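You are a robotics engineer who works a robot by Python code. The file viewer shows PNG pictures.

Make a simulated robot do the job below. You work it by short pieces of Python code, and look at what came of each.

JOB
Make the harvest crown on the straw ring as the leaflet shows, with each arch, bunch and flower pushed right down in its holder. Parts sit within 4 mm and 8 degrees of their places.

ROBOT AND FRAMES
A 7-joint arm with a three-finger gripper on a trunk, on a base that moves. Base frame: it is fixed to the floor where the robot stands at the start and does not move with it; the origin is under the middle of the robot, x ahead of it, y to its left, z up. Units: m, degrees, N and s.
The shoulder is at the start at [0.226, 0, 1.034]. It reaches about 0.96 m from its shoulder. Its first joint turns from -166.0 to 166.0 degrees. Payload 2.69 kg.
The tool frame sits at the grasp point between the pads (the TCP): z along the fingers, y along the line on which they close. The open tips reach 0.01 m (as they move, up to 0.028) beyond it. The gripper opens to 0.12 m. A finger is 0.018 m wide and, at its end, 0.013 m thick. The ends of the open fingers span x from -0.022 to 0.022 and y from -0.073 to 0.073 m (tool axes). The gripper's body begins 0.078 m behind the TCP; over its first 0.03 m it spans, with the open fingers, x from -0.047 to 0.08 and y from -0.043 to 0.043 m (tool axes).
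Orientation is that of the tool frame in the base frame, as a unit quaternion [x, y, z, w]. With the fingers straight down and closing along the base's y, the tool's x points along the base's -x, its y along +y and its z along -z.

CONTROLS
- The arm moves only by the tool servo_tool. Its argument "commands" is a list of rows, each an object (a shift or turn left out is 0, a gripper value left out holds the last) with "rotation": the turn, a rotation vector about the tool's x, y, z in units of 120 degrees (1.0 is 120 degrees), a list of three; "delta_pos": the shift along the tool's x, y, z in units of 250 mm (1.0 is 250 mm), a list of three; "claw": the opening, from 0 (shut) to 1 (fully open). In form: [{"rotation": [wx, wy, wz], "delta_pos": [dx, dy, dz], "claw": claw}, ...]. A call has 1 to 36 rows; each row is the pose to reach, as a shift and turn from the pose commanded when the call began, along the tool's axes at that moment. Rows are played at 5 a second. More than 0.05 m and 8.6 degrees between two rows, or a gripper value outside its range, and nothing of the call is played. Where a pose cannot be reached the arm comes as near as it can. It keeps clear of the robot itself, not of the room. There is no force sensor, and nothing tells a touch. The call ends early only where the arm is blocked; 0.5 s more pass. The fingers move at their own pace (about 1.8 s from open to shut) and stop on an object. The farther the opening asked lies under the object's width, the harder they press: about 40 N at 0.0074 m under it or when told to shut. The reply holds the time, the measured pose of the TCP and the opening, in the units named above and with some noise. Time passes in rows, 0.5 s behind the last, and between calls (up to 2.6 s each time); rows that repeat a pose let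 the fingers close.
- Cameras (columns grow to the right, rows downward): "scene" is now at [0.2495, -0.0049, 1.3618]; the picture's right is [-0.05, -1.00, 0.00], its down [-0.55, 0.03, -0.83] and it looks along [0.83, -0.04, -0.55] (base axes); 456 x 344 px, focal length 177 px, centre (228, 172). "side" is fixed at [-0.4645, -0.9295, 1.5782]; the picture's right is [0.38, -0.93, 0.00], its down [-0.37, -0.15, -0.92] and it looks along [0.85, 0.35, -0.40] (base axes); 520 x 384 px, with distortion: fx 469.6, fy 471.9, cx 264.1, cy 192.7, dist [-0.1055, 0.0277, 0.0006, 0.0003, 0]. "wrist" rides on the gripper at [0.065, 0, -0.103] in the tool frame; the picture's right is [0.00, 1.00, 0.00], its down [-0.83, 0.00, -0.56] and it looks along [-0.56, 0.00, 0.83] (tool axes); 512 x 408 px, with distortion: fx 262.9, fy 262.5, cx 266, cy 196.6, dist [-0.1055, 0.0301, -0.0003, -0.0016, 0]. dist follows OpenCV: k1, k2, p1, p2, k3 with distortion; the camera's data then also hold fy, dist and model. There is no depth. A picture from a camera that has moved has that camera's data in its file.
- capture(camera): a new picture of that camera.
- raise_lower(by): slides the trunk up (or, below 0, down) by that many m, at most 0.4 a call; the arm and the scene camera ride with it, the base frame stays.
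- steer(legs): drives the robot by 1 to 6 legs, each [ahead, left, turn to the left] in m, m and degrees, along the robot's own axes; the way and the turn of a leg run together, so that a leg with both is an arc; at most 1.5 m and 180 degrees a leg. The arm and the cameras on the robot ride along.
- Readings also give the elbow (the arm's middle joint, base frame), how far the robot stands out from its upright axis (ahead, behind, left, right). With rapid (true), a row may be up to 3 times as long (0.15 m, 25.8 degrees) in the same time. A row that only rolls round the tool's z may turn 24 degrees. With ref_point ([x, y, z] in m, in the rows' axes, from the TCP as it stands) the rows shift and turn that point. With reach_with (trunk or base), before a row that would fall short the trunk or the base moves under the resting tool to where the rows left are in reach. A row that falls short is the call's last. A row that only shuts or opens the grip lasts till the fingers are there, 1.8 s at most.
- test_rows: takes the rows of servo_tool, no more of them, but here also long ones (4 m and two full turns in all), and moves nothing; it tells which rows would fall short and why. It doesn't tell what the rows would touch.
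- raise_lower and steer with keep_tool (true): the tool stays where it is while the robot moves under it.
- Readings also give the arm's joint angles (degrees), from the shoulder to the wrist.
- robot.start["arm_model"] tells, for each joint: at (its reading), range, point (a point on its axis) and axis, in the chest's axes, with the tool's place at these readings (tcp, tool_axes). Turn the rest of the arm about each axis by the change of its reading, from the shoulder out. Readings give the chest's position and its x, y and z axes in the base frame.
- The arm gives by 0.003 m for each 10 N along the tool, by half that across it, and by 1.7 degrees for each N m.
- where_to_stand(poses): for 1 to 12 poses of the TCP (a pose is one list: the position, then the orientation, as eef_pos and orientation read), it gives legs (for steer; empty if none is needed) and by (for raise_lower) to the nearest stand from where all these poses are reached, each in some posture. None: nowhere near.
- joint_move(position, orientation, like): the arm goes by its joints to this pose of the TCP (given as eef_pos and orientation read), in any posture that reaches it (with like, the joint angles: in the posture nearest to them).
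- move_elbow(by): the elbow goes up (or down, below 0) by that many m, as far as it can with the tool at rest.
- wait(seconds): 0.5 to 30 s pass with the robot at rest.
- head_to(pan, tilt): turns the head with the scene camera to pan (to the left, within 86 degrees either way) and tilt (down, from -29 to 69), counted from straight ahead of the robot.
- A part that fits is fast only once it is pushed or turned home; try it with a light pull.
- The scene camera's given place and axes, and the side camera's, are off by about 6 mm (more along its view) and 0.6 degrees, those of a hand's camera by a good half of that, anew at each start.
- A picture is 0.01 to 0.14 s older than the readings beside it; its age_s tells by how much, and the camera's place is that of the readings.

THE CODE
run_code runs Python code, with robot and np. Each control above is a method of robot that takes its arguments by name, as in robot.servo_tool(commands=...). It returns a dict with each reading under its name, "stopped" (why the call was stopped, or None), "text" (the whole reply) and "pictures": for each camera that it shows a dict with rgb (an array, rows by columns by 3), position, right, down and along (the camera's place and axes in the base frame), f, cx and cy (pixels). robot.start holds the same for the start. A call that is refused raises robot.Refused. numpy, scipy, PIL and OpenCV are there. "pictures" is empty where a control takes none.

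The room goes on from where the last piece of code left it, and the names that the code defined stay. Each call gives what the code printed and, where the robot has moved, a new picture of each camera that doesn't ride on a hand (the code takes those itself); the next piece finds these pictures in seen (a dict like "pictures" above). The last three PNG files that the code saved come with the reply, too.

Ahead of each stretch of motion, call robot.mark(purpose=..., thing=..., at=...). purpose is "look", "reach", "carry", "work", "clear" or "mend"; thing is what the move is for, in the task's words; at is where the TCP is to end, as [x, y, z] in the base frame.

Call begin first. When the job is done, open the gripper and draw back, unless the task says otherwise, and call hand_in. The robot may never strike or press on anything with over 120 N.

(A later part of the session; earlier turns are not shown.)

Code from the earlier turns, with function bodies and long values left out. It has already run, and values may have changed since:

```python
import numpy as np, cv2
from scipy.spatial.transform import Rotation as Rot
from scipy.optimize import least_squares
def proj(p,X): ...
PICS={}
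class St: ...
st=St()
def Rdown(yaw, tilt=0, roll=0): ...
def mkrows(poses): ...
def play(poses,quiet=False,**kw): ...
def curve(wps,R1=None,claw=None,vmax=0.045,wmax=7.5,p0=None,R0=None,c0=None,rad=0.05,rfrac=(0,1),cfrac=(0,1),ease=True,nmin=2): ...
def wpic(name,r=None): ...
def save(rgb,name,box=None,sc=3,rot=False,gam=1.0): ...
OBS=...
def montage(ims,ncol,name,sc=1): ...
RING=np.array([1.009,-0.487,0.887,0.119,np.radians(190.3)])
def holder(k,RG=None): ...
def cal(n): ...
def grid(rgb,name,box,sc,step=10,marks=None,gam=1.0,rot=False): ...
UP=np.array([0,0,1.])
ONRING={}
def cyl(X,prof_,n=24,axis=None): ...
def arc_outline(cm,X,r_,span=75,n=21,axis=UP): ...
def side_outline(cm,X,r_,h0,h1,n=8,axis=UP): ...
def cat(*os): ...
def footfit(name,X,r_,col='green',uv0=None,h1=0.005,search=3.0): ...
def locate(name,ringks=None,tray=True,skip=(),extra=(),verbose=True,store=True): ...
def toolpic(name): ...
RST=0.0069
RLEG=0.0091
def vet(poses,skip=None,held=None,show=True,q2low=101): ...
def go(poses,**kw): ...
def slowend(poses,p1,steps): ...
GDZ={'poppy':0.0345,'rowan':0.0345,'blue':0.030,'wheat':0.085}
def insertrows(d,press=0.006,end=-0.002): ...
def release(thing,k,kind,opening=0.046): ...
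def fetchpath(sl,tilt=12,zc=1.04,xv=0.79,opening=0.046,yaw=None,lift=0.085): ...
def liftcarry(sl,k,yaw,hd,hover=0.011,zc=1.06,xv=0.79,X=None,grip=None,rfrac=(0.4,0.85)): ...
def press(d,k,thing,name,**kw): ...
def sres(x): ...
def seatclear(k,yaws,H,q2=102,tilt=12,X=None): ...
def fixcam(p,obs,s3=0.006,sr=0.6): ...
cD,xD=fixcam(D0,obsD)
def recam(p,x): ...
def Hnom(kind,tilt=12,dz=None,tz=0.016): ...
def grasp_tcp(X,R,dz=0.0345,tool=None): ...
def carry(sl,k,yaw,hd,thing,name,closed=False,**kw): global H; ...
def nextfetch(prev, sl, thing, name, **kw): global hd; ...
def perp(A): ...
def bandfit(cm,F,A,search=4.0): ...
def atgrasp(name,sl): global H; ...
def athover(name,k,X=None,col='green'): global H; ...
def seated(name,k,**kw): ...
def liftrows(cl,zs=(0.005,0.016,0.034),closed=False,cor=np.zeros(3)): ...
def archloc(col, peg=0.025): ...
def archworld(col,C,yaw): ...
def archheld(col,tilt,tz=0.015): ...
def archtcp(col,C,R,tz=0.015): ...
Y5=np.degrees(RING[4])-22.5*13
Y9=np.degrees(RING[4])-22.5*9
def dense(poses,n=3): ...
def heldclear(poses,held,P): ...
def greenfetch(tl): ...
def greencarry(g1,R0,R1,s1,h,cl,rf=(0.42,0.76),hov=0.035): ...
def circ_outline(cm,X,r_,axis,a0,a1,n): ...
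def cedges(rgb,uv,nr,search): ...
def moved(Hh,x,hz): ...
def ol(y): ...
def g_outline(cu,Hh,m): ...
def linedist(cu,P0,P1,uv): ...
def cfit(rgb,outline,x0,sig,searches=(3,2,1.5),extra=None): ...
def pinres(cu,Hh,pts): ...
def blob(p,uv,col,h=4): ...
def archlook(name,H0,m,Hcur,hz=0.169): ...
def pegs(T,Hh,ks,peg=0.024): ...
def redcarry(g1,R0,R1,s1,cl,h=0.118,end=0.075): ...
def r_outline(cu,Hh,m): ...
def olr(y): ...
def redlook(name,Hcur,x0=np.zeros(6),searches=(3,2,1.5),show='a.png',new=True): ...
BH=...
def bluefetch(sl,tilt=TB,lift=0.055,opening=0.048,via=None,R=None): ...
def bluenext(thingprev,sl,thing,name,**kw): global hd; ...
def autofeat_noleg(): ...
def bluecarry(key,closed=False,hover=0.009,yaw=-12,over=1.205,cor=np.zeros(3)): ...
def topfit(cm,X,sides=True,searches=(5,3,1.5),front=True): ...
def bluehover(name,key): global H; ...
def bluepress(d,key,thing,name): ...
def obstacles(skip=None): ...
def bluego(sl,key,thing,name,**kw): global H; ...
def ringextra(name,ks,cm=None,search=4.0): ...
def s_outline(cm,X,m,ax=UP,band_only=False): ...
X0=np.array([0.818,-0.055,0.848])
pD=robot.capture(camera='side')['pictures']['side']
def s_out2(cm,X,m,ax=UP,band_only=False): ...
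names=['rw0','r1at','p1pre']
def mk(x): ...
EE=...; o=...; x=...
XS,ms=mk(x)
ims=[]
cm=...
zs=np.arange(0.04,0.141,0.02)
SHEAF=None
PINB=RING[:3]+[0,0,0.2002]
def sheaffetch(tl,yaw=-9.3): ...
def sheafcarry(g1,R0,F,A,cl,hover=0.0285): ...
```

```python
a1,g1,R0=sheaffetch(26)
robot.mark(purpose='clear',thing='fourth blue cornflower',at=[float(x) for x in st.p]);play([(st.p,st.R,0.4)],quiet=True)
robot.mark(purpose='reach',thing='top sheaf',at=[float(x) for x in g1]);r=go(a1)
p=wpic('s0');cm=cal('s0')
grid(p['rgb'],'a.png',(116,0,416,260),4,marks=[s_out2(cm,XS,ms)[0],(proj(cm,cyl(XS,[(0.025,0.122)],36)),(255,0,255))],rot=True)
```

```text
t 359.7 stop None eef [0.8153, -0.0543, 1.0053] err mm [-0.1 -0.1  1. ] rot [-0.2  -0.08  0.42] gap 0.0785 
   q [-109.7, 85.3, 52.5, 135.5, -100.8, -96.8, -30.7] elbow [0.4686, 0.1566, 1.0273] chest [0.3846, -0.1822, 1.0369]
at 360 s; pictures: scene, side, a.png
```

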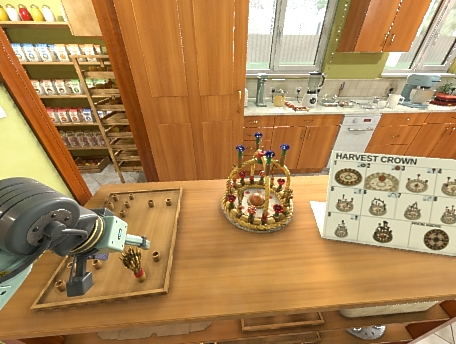

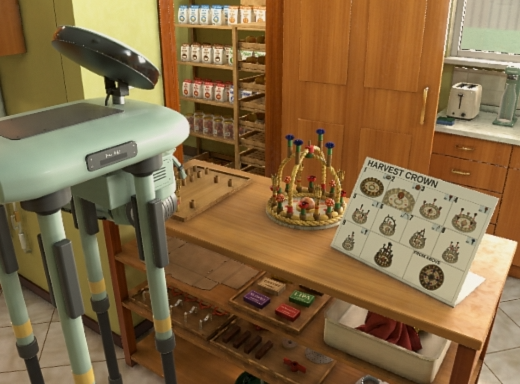

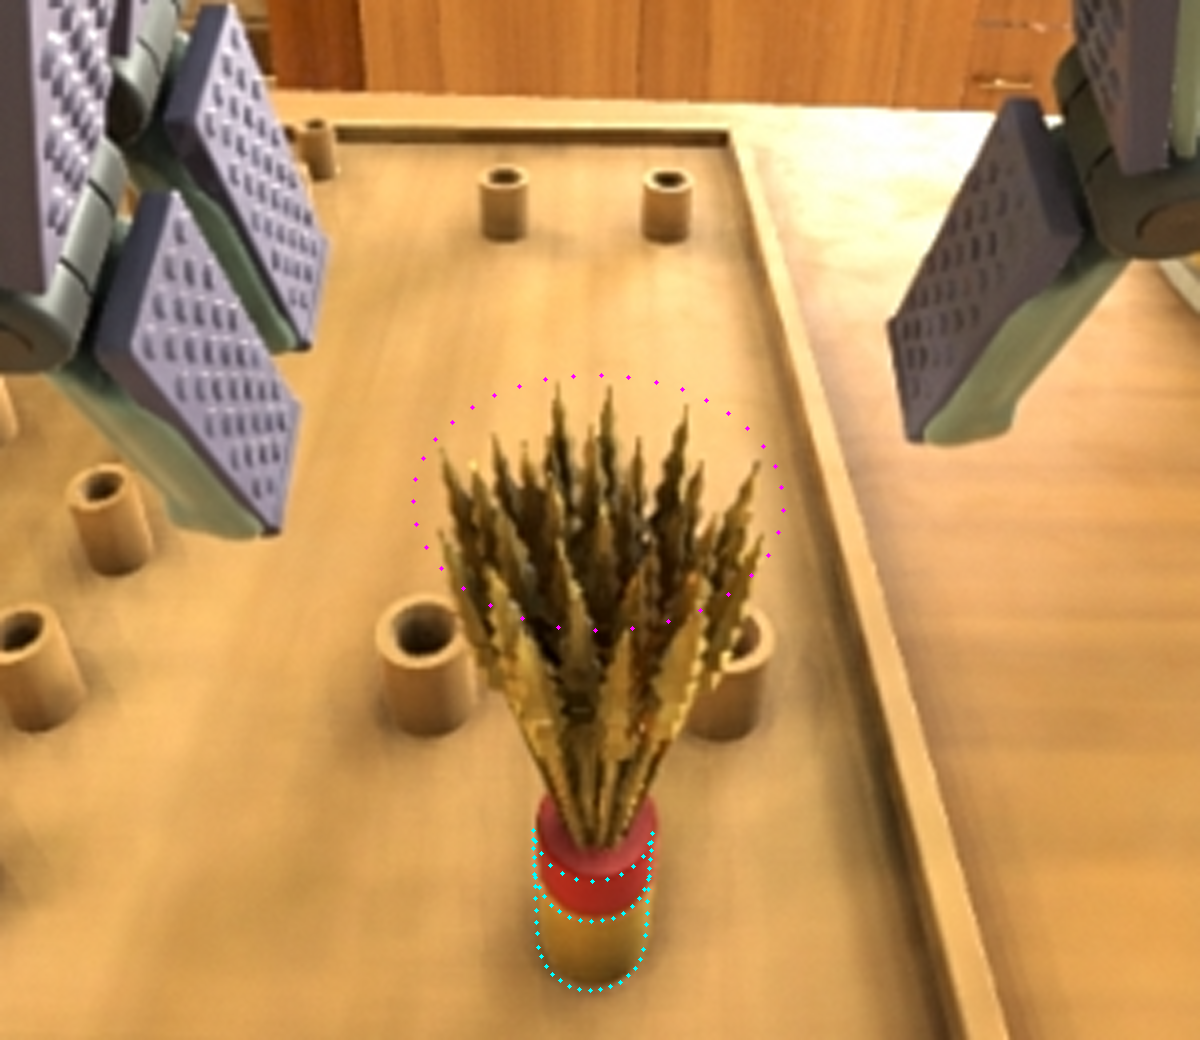

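```python
g1c=g1+[0.0008,-0.0007,0]
r=play([(g1c+[0,0,z],R0,st.claw) for z in(0.024,0.009,0)]);wpic('s1')
def sheaffit(name,Hs,pivot=None,searches=(4,2.5,1.5),band_only=False):
    cu=toolpic(name);F,A=Hs['F'],Hs['A'];e1,e2=perp(A)
    def mkk(y):
        F1=F+(y[0]*e1+y[1]*e2)*1e-3
        if pivot is None: return F1,A
        A1=(pivot-F1)/np.linalg.norm(pivot-F1);return F1,A1
    y,E,med,sd=cfit(cu['rgb'],lambda y:s_out2(cu,mkk(y)[0],ms,mkk(y)[1],band_only),np.zeros(2),np.array([8,8.]),searches=searches);F1,A1=mkk(y)
    print(name,'foot moved',y.round(2),len(E),round(med,2));return {'F':F1,'A':A1,'kind':'sheaf'},E
T=cal('s1')['tool'];HS,E=sheaffit('s1',{'F':T[1].inv().apply(XS-T[0]),'A':T[1].inv().apply(UP)});hd=HS['F']+GDZ['sheaf']*HS['A'];print('head in tool',(hd*1000).round(1))
ims=[grid(PICS['s1']['rgb'],None,(166,0,366,260),4,marks=[E],rot=True)]
if abs(hd[1])<0.0015 and abs(hd[0])<0.003:
    robot.mark(purpose='carry',thing='top sheaf',at=[float(x) for x in PINB+[0,0,0.116]])
    r=play([(st.p,st.R,0.040/0.12)]);wpic('s2');G=hd.copy();G[1]=0;HS2,E=sheaffit('s2',HS,G)
    ims+=[grid(PICS['s2']['rgb'],None,(166,0,366,260),4,marks=[E],rot=True)]
montage(ims,2,'a.png')
```

```text
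t 360.7 stop None eef [0.8174, -0.0558, 0.9624] err mm [ 1.2 -0.9  0.1] rot [-0.08 -0.09  0.45] gap 0.0785 
   q [-111.6, 81.1, 58.6, 139.2, -94.8, -94.7, -30.2] elbow [0.459, 0.1532, 1.0004] chest [0.3844, -0.1822, 1.037]
s1 foot moved [ 1.75 -0.16] 62 0.3
head in tool [ 0.2  0.7 12.9]
t 362.0 stop None eef [0.8176, -0.0559, 0.9624] err mm [ 1.4 -1.   0.1] rot [-0.08 -0.09  0.45] gap 0.0488 
   q [-111.5, 81.2, 58.6, 139.2, -94.8, -94.7, -30.2] elbow [0.4632, 0.1537, 1.0022] chest [0.3845, -0.1822, 1.037]
s2 foot moved [-0.17  0.01] 63 0.33
at 362 s; pictures: scene, side, a.png
```

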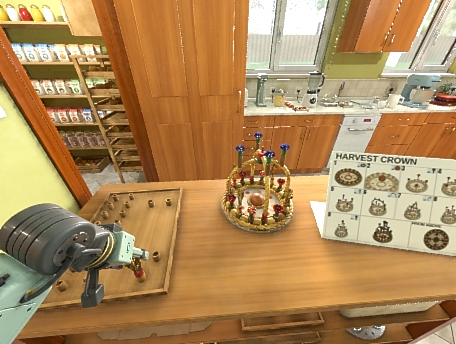

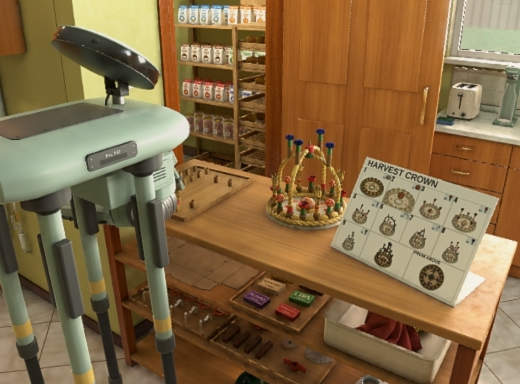

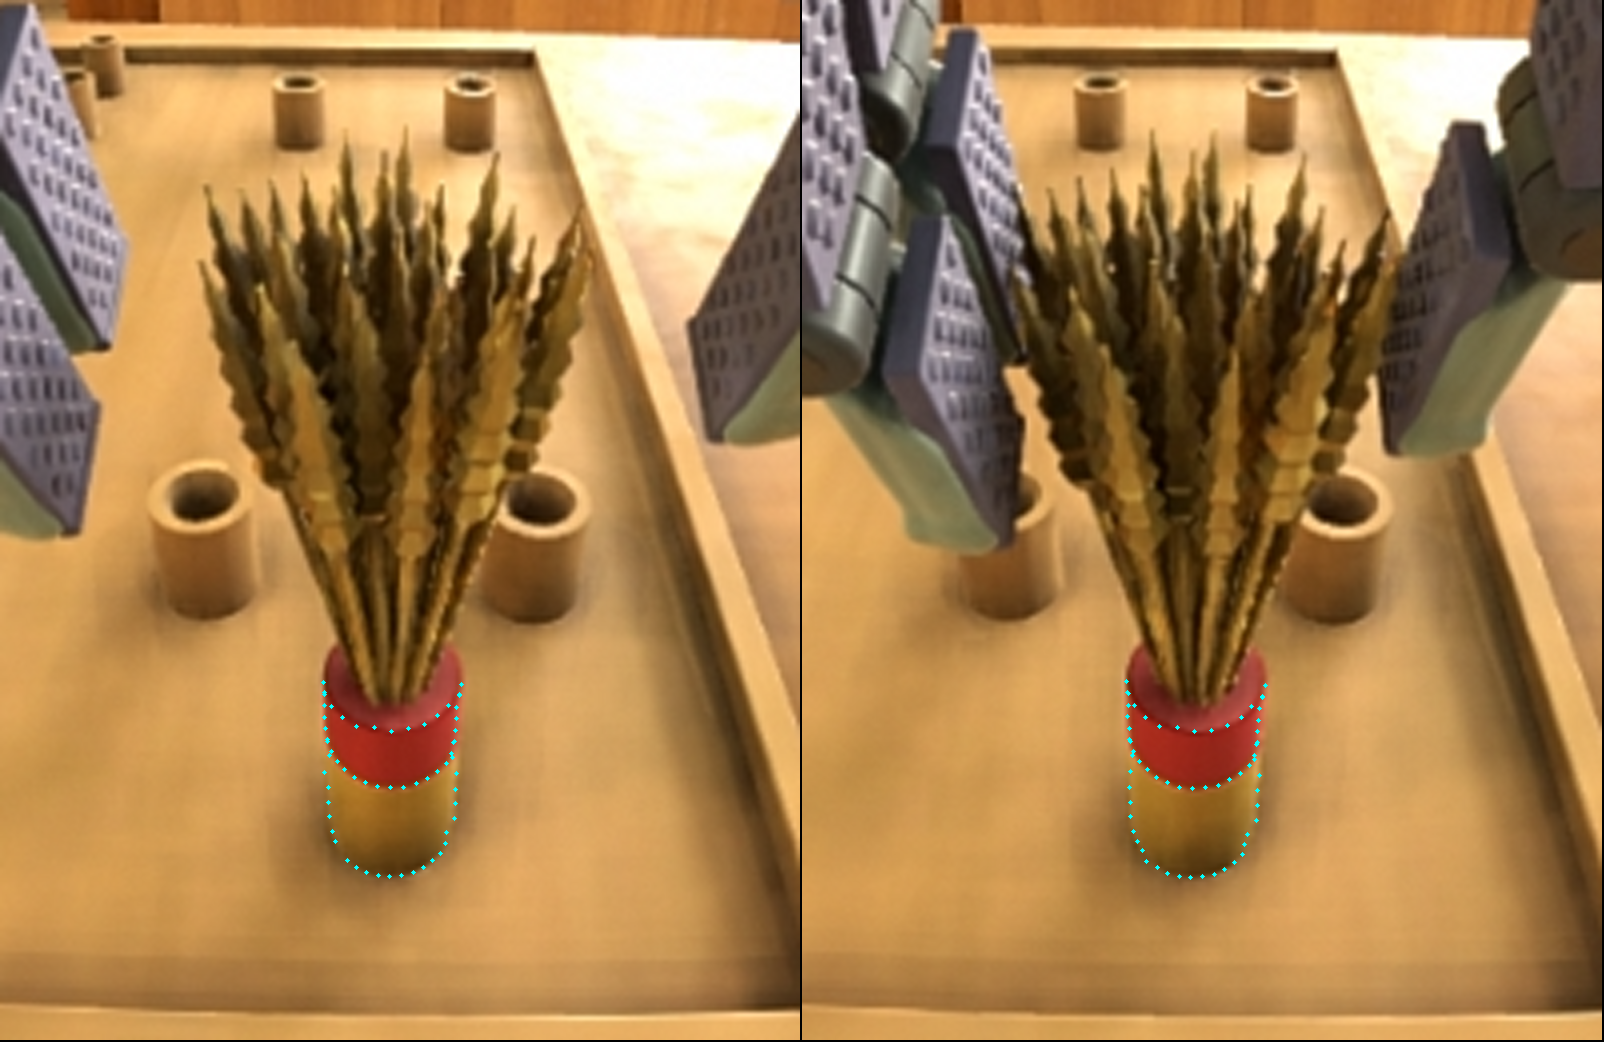

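```python
cl=0.0435/0.12;a2,hp=sheafcarry(st.p,st.R,HS2['F'],HS2['A'],cl)
hl=np.array([[*(HS2['F']+HS2['A']*z),r_] for z,r_ in[(0.004,0.011),(0.02,0.011),(0.04,0.011),(0.07,0.02),(0.11,0.027)]])
b_=vet(a2);hc=heldclear(a2[3:-2],hl,obstacles());t=robot.test_rows(commands=mkrows(a2))['text'];print(hc,t)
if hc[0]>0.015 and 'every row' in t:
    r=go(a2);p=wpic('s3');HS3,E=sheaffit('s3',HS2,G,searches=(6,3,1.5));cm=locate('s3',[],tray=False,extra=ringextra('s3',list(ONRING)));T=cm['tool']
    Fw=T[0]+T[1].apply(HS3['F']);print('foot',((Fw-PINB)*1000).round(1),'axis',np.degrees(T[1].apply(HS3['A'])[:2]).round(1))
    grid(p['rgb'],'a.png',(216,0,316,130),9,marks=[E,(proj(cm,cyl(PINB,[(0.0147,0),(0.0046,0)])),(255,0,255))],rot=True);save(p['rgb'],'b.png',None,1.5,rot=True)
```

```text
rows 19 {'arm': (0.17, 'wrist', 18), 'grip': (0.089, 'dtip', 18), 'low': (0.305, 'wrist', 7)} q end [ -21.  119.   62.   66.  -86. -110.  -50.] q4 61..139 q6min -112 q7 -50..-30
(np.float64(0.026), 13.0) every row is in reach
t 366.2 stop None eef [1.0102, -0.4855, 1.2324] err mm [1.1 1.  2.1] rot [0.   0.23 0.08] gap 0.0488 
   q [-21.9, 121.1, 64.7, 65.7, -89.5, -107.3, -49.6] elbow [0.7839, -0.1943, 1.2338] chest [0.3848, -0.1827, 1.035]
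s3 foot moved [0.1  0.04] 63 0.31
s3 feats [(('r', 8), 0.3), (('r', 10), 0.4), (('r', 7), 0.3), (('r', 11), 0.1)] 
   true-cmd mm [1.3 1.4 1.4] deg [0.01 0.18 0.15] true-read [-0.5 -0.2 -0.2]
foot [ 1.1  1.5 29.9] axis [ 0.1 -0. ]
at 366 s; pictures: scene, side, a.png, b.png
```

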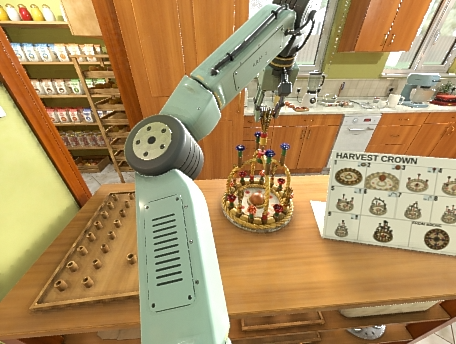

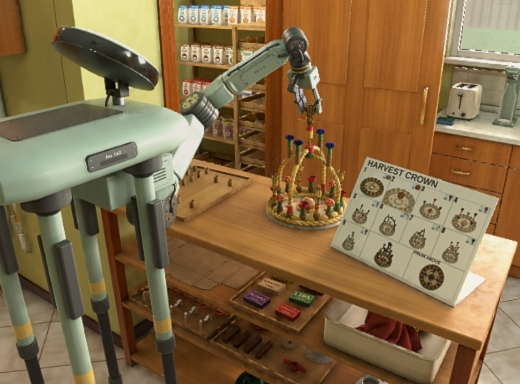

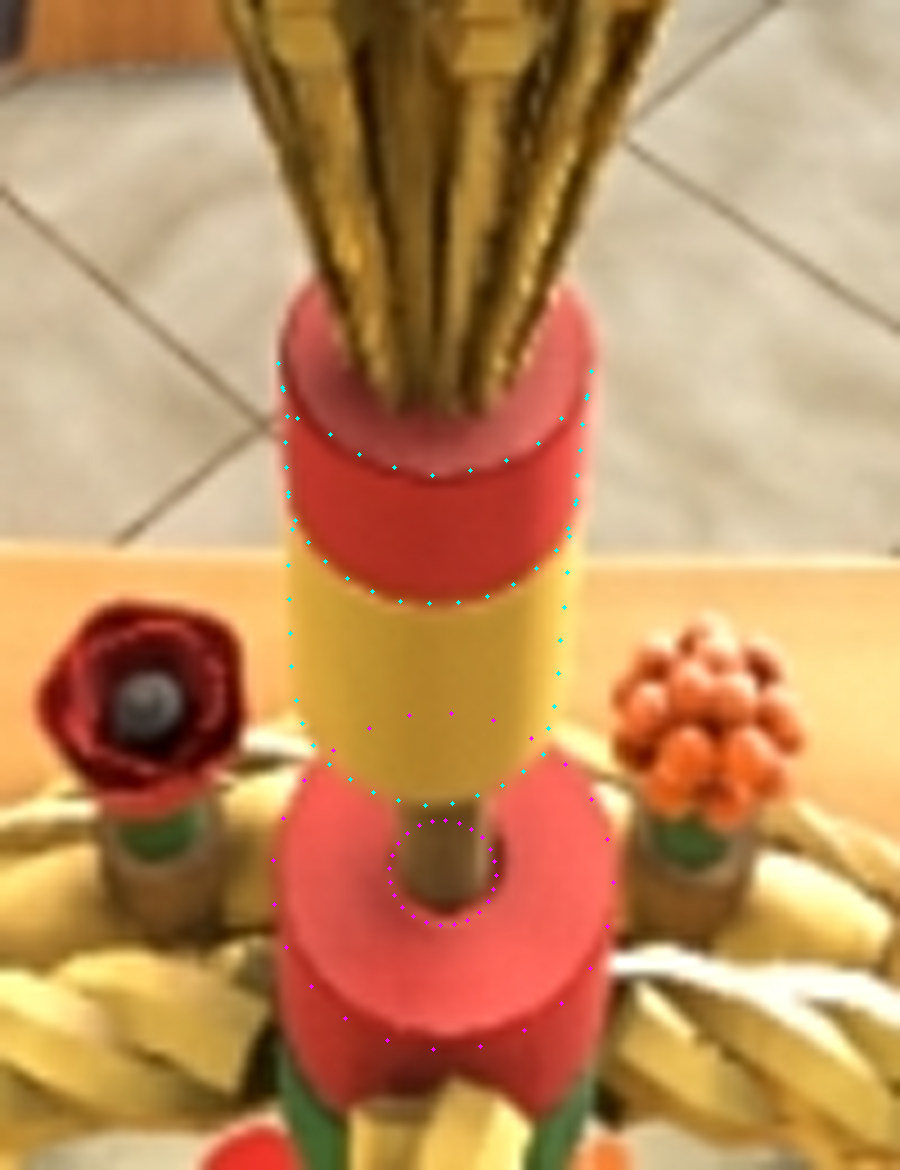

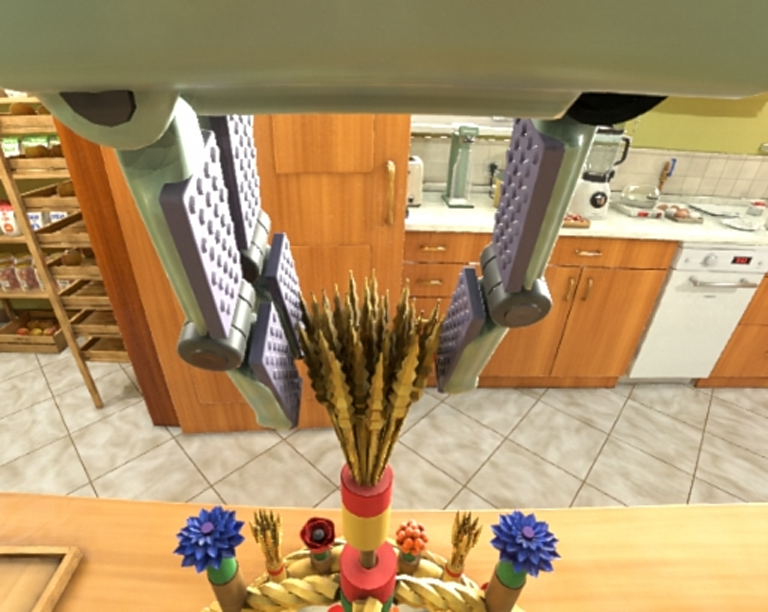

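```python
base=st.p+[0.0,-0.0011,0];seatS=base-[0,0,0.0292]
robot.mark(purpose='work',thing='top sheaf: push onto the pin',at=[float(x) for x in seatS])
r=play([(base-[0,0,z],st.R,st.claw) for z in(0.004,0.008,0.013,0.017)])
if r['eef_pos'][2]-st.p[2]<0.003:
    r=play([(seatS+[0,0,z],st.R,st.claw) for z in(0.006,0.001,-0.003,-0.0055,-0.0055,-0.002)])
p=wpic('s4');HS4,E=sheaffit('s4',HS3,G);cm=locate('s4',[],tray=False,extra=ringextra('s4',list(ONRING)));T=cm['tool']
Fw=T[0]+T[1].apply(HS4['F']);print('foot',((Fw-PINB)*1000).round(1),'axis',np.degrees(T[1].apply(HS4['A'])[:2]).round(1))
grid(p['rgb'],'a.png',(216,0,316,130),9,marks=[(proj(cm,cyl(PINB,[(0.0147,0),(0.0108,0)])),(255,0,255))],rot=True)
```

```text
t 367.3 stop None eef [1.0098, -0.4872, 1.212] err mm [ 0.7  0.4 -1.3] rot [ 0.03  0.22 -0.03] gap 0.0488 
   q [-23.0, 119.3, 64.5, 69.3, -89.0, -106.5, -51.5] elbow [0.787, -0.1872, 1.2257] chest [0.3849, -0.1827, 1.035]
t 368.9 stop None eef [1.0091, -0.4873, 1.2002] err mm [0.  0.3 1.1] rot [ 0.03 -0.11  0.34] gap 0.0488 
   q [-23.9, 117.9, 64.3, 71.7, -88.5, -105.9, -52.7] elbow [0.7927, -0.18, 1.2162] chest [0.3846, -0.1826, 1.0349]
s4 foot moved [-0.33 -0.16] 63 0.22
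s4 feats [(('r', 8), 0.3), (('r', 10), 0.1), (('r', 7), 0.8)] 
   true-cmd mm [0.5 0.9 1.6] deg [-0.   -0.01  0.26] true-read [-0.2  0.2 -0. ]
foot [ 0.3 -0.2 -1.1] axis [0.1 0. ]
at 369 s; pictures: scene, side, a.png
```

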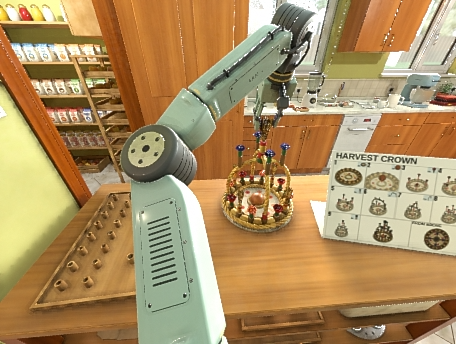

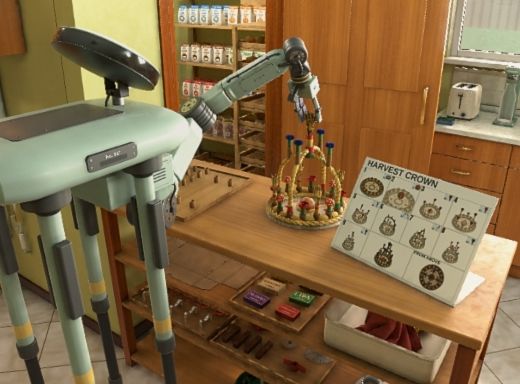

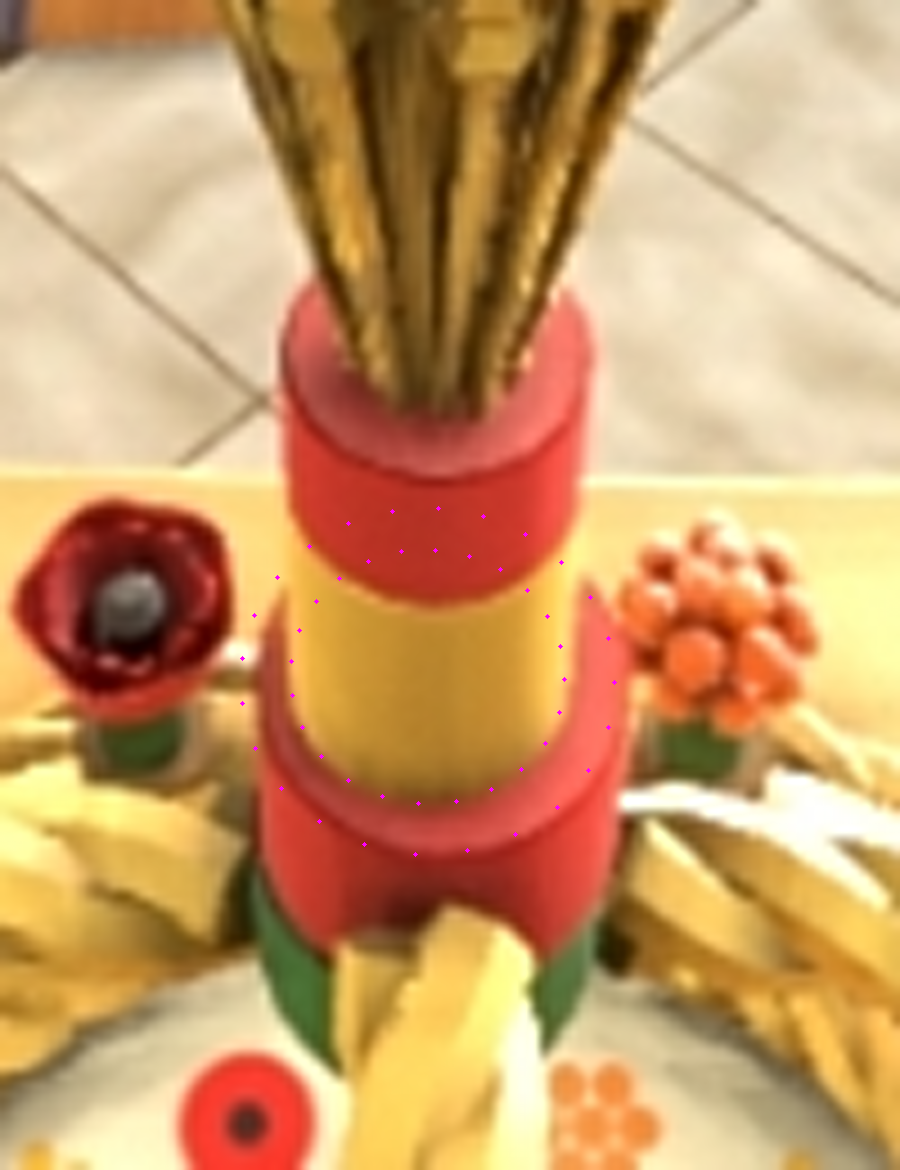

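```python
th=np.linspace(0,2*np.pi,16,endpoint=False)
OBS['sheaf']=np.vstack([PINB+np.c_[r_*np.cos(th),r_*np.sin(th),z+0*th] for r_,z in[(0.016,0.114),(0.016,0.095),(0.012,0.075),(0.003,0.05),(0.003,0.03),(0.003,0.01)]])
Rf=Rdown(-12,33);pf=np.array([0.77,-0.435,1.14])
a4=[(st.p,st.R,0.082/0.12)]+curve([st.p+[-0.115,0.0245,0.005],pf],Rf,claw=1.0,c0=0.082/0.12,rad=0.04,rfrac=(0.05,0.7),cfrac=(0.5,1),vmax=0.04)
b_=vet(a4);t=robot.test_rows(commands=mkrows(a4))['text'];print(t)
if 'every row' in t and min(v[0] for v in b_.values())>0.008:
    robot.mark(purpose='clear',thing='top sheaf',at=[float(x) for x in pf]);r=go(a4)
    p=wpic('end');save(p['rgb'],'a.png',(96,20,436,340),3.4,rot=True)
    pS=robot.capture(camera='scene')['pictures']['scene'];pD=robot.capture(camera='side')['pictures']['side']
    save(pD['rgb'],'b.png',(250,85,370,240),7);save(pS['rgb'],'c.png',None,2.2)
```

```text
rows 9 {'arm': (0.067, 'wrist', 0), 'grip': (0.016, 'dtip', 0)} q end [ -41.  118.   46.  124. -105. -108.  -93.] q4 72..124 q6min -109 q7 -93..-53
every row is in reach
t 371.8 stop None eef [0.7702, -0.4335, 1.1385] err mm [ 0.2  1.5 -1.5] rot [-0.54 -0.24 -0.  ] gap 0.12 
   q [-39.8, 116.2, 45.9, 124.8, -103.5, -110.0, -93.5] elbow [0.7719, -0.0898, 1.2174] chest [0.3848, -0.1827, 1.035]
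at 372 s; pictures: scene, side, a.png, b.png, c.png
```

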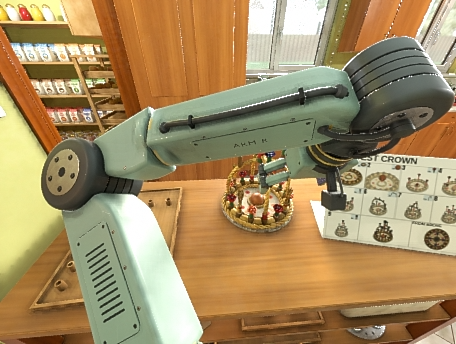

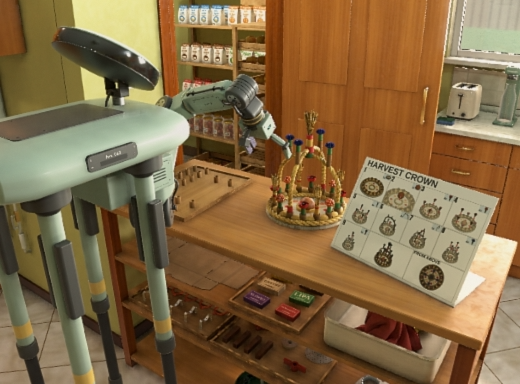

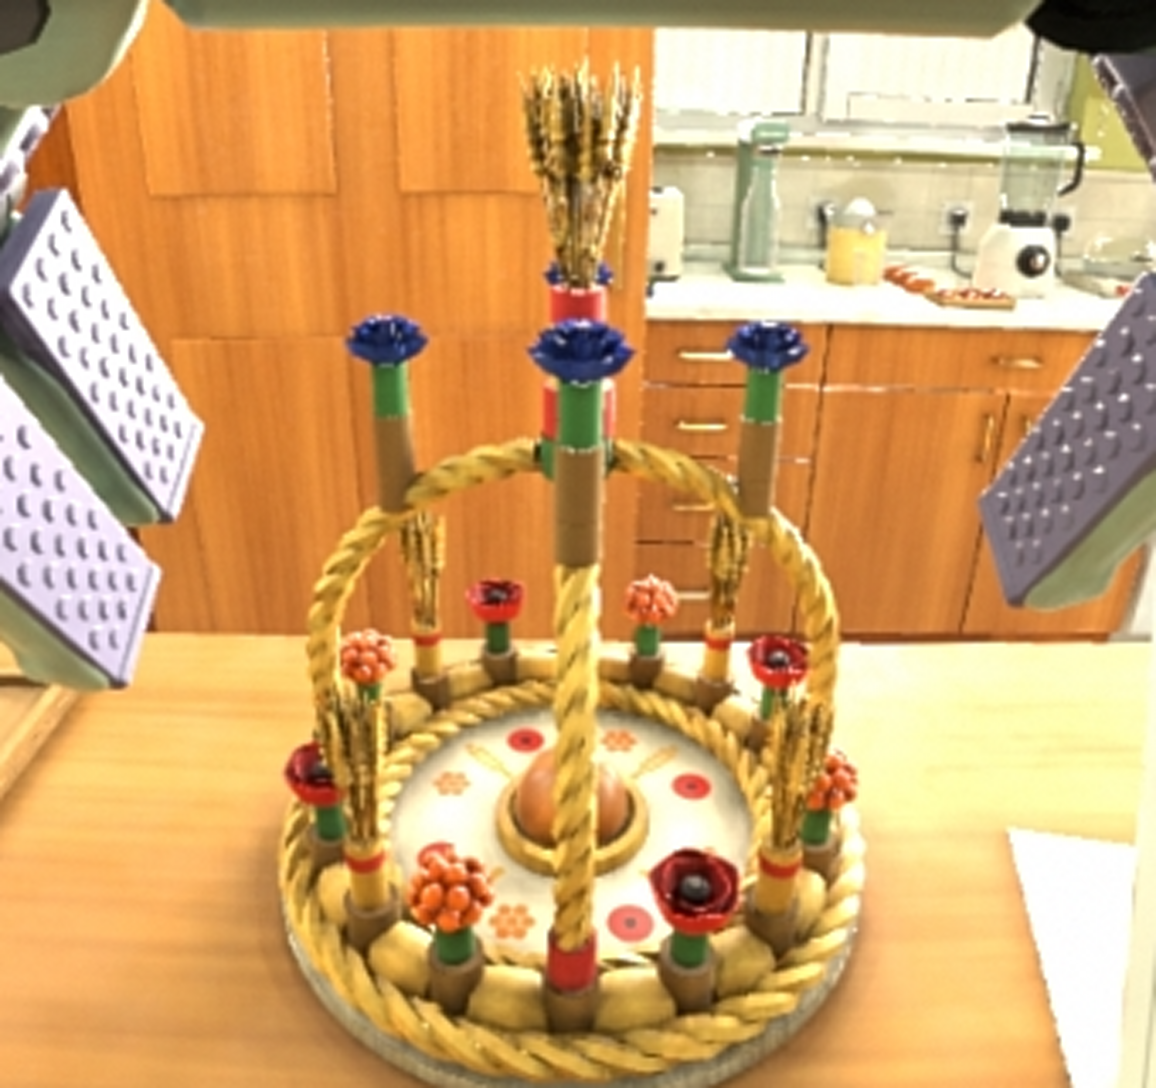

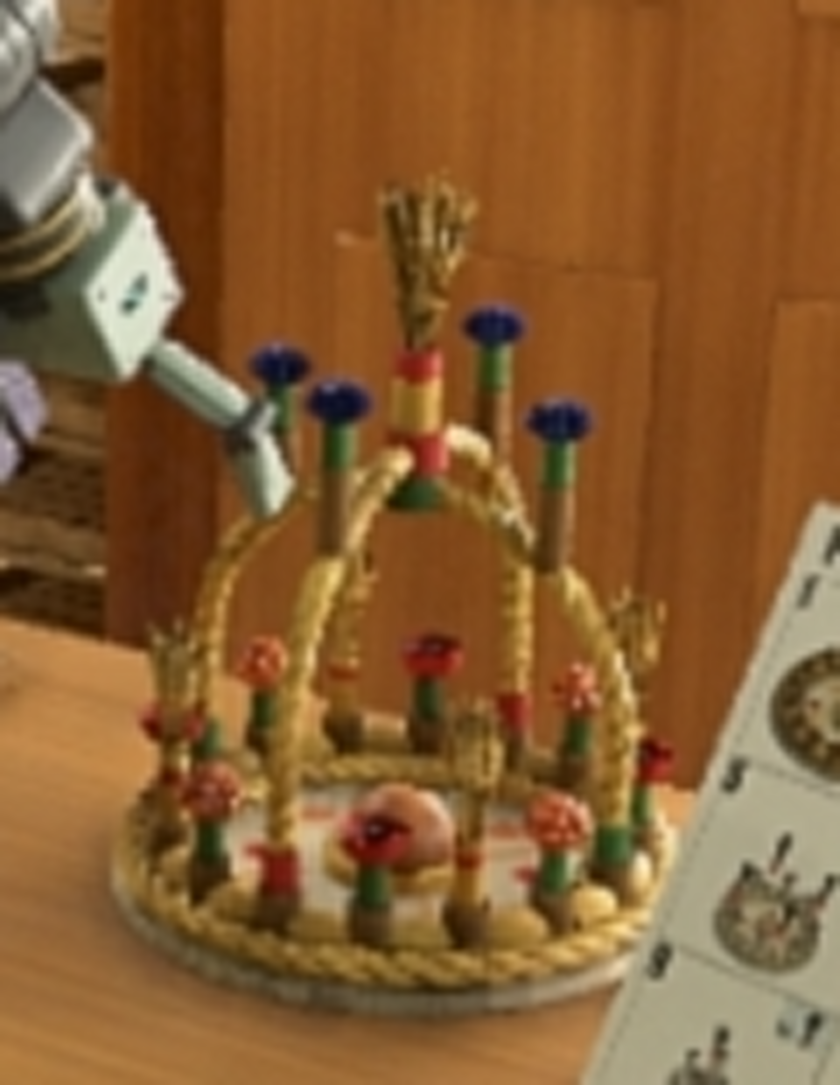

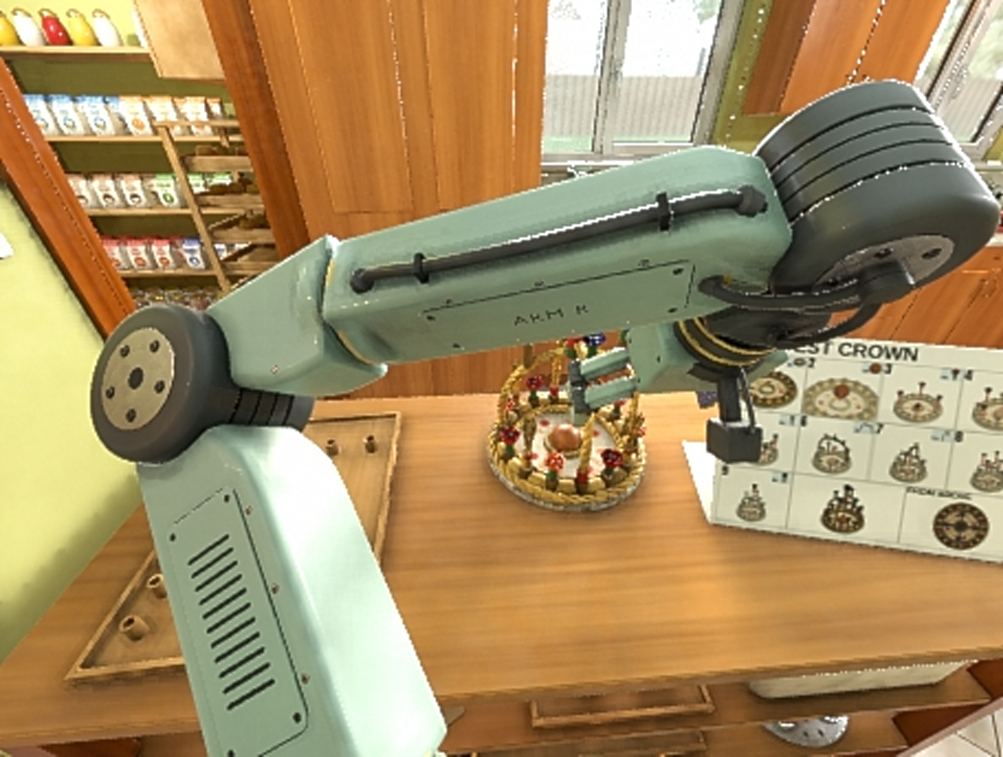

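```python
cm=locate('end',[],tray=False,extra=ringextra('end',list(ONRING)))
for k,kd in sorted(ONRING.items()):
    X=holder(k)
    if kd=='wheat': B,E,med=bandfit(cm,X,UP)
    else: B,E,med=footfit('end',X,RST,h1=0.004)
    print(k,kd,((B-X)[:2]*1000).round(1),len(E),round(med,2))
for key,X in BH.items():
    B,E,med=footfit('end',X+[0,0,0.0005],RST,h1=0.012);print(key,((B-X)[:2]*1000).round(1),len(E),round(med,2))
B,E,med=footfit('end',holder(1),RLEG,'red',h1=0.01);print('red near leg',((B-holder(1))[:2]*1000).round(1),len(E))
axes=[X+np.linspace(0,h,n)[:,None]*UP for X,h,n in[(holder(k),0.105 if kd=='wheat' else 0.039,4) for k,kd in ONRING.items()]+[(X,0.039,3) for X in BH.values()]+[(PINB,0.12,7)]]
ar=np.vstack([archworld('green',RING[:3],Y5)[:61:4],archworld('red',RING[:3],Y9)[:61:4]])
grid(cm['rgb'],'a.png',(166,20,366,330),4.5,marks=[proj(cm,np.vstack(axes)),(proj(cm,ar),(255,0,255))],rot=True)
cD['rgb']=pD['rgb'];grid(pD['rgb'],'b.png',(262,100,352,230),10,marks=[proj(cD,np.vstack(axes)),(proj(cD,ar),(255,0,255))])
```

```text
end feats [(('r', 0), 0.4), (('r', 8), 0.6), (('r', 12), 2.7), (('r', 4), 0.3), (('r', 2), 0.2), (('r', 14), 0.5), (('r', 6), 3.3), (('r', 10), 0.1), (('r', 7), 0.3), (('r', 3), 0.2), (('r', 15), 0.3), (('r', 11), 0.3)] 
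   true-cmd mm [ 1.3  0.5 -1.4] deg [-0.48 -0.25 -0.01] true-read [ 0.4  0.2 -0.1]
0 poppy [ 0.3 -0.6] 29 0.15
2 rowan [0.4 0.2] 29 0.09
3 wheat [0.3 0.2] 29 0.08
4 poppy [ 0.1 -0.4] 29 0.2
6 rowan [16.9  0.4] 27 0.22
7 wheat [-0.2 -0.1] 24 0.06
8 poppy [2.5 0.4] 29 0.33
10 rowan [ 0.7 -0.1] 29 0.3
11 wheat [0.2 0.4] 26 0.1
12 poppy [-7.2  2.4] 22 0.3
14 rowan [ 0.7 -1.2] 29 0.24
15 wheat [-0.1 -0.2] 28 0.07
right [0.5 0.6] 29 0.21
left [0.3 0.4] 29 0.16
far [-4.5 -1.3] 12 0.29
near [ 1.  -0.4] 29 0.26
red near leg [-0.2  0.4] 29
at 372 s; pictures: a.png, b.png
```

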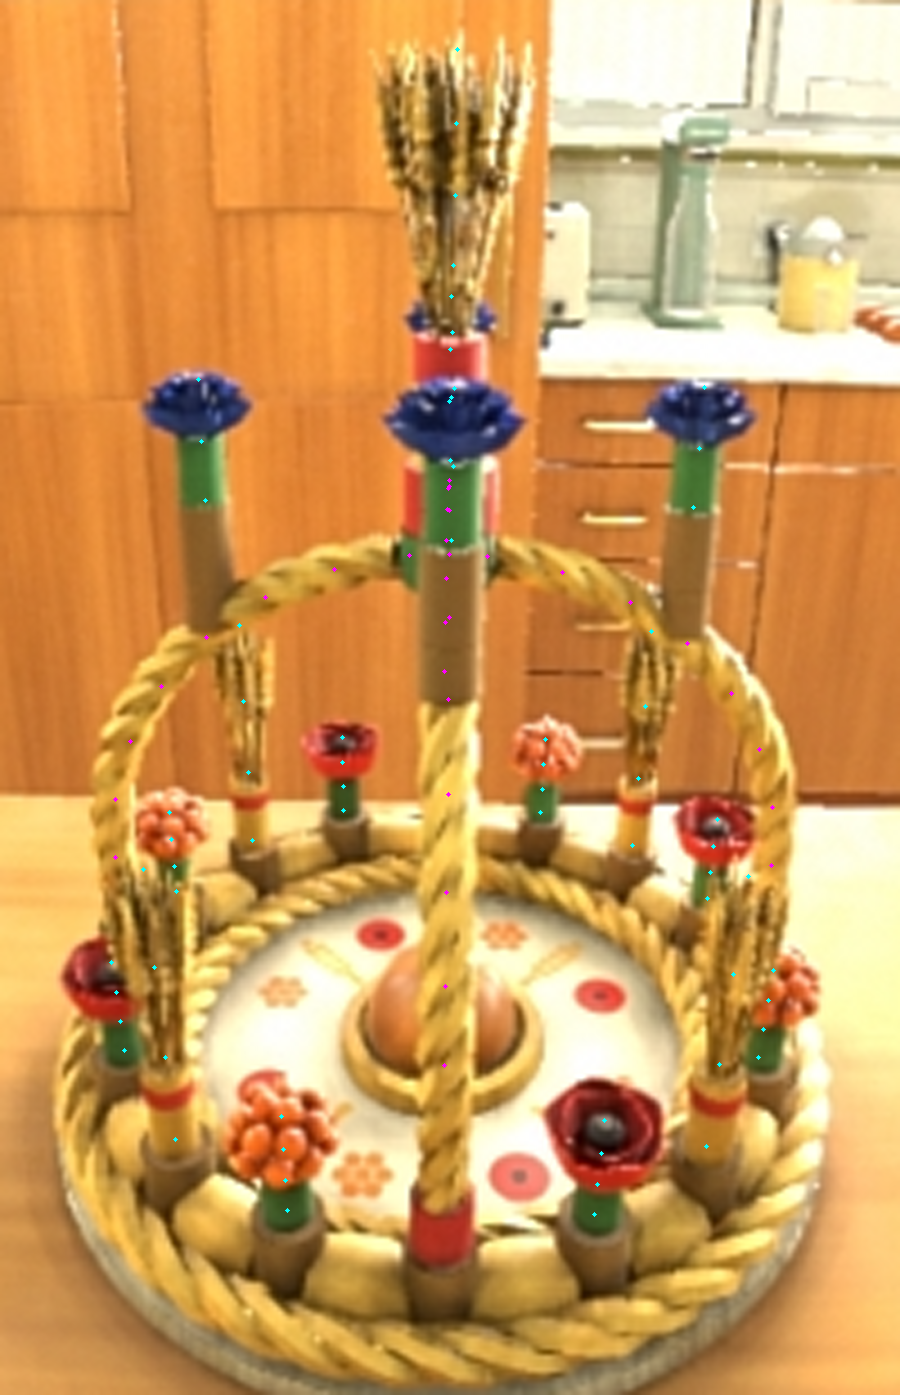

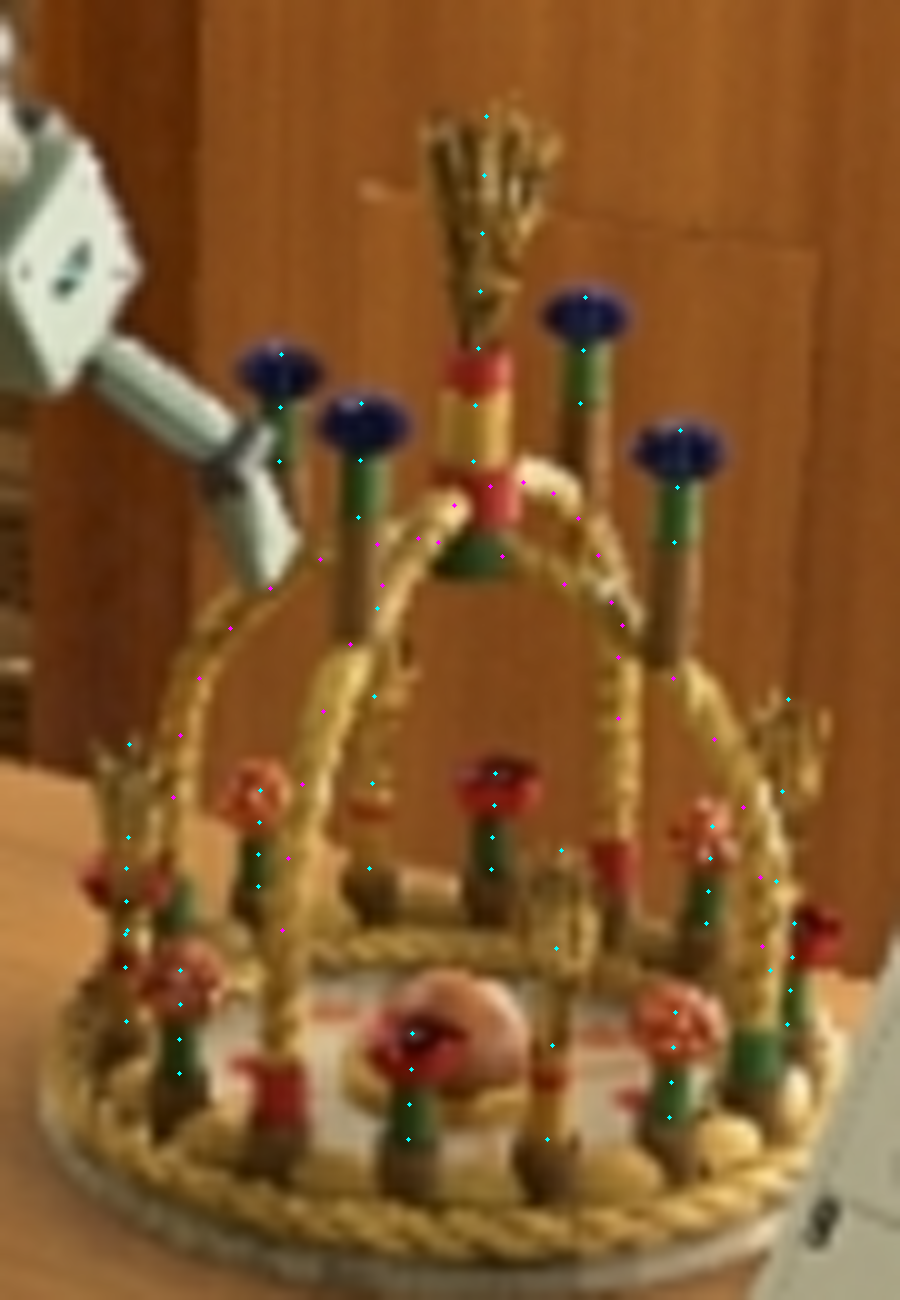

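Request:
hand_in()

```text
Handed in.
```

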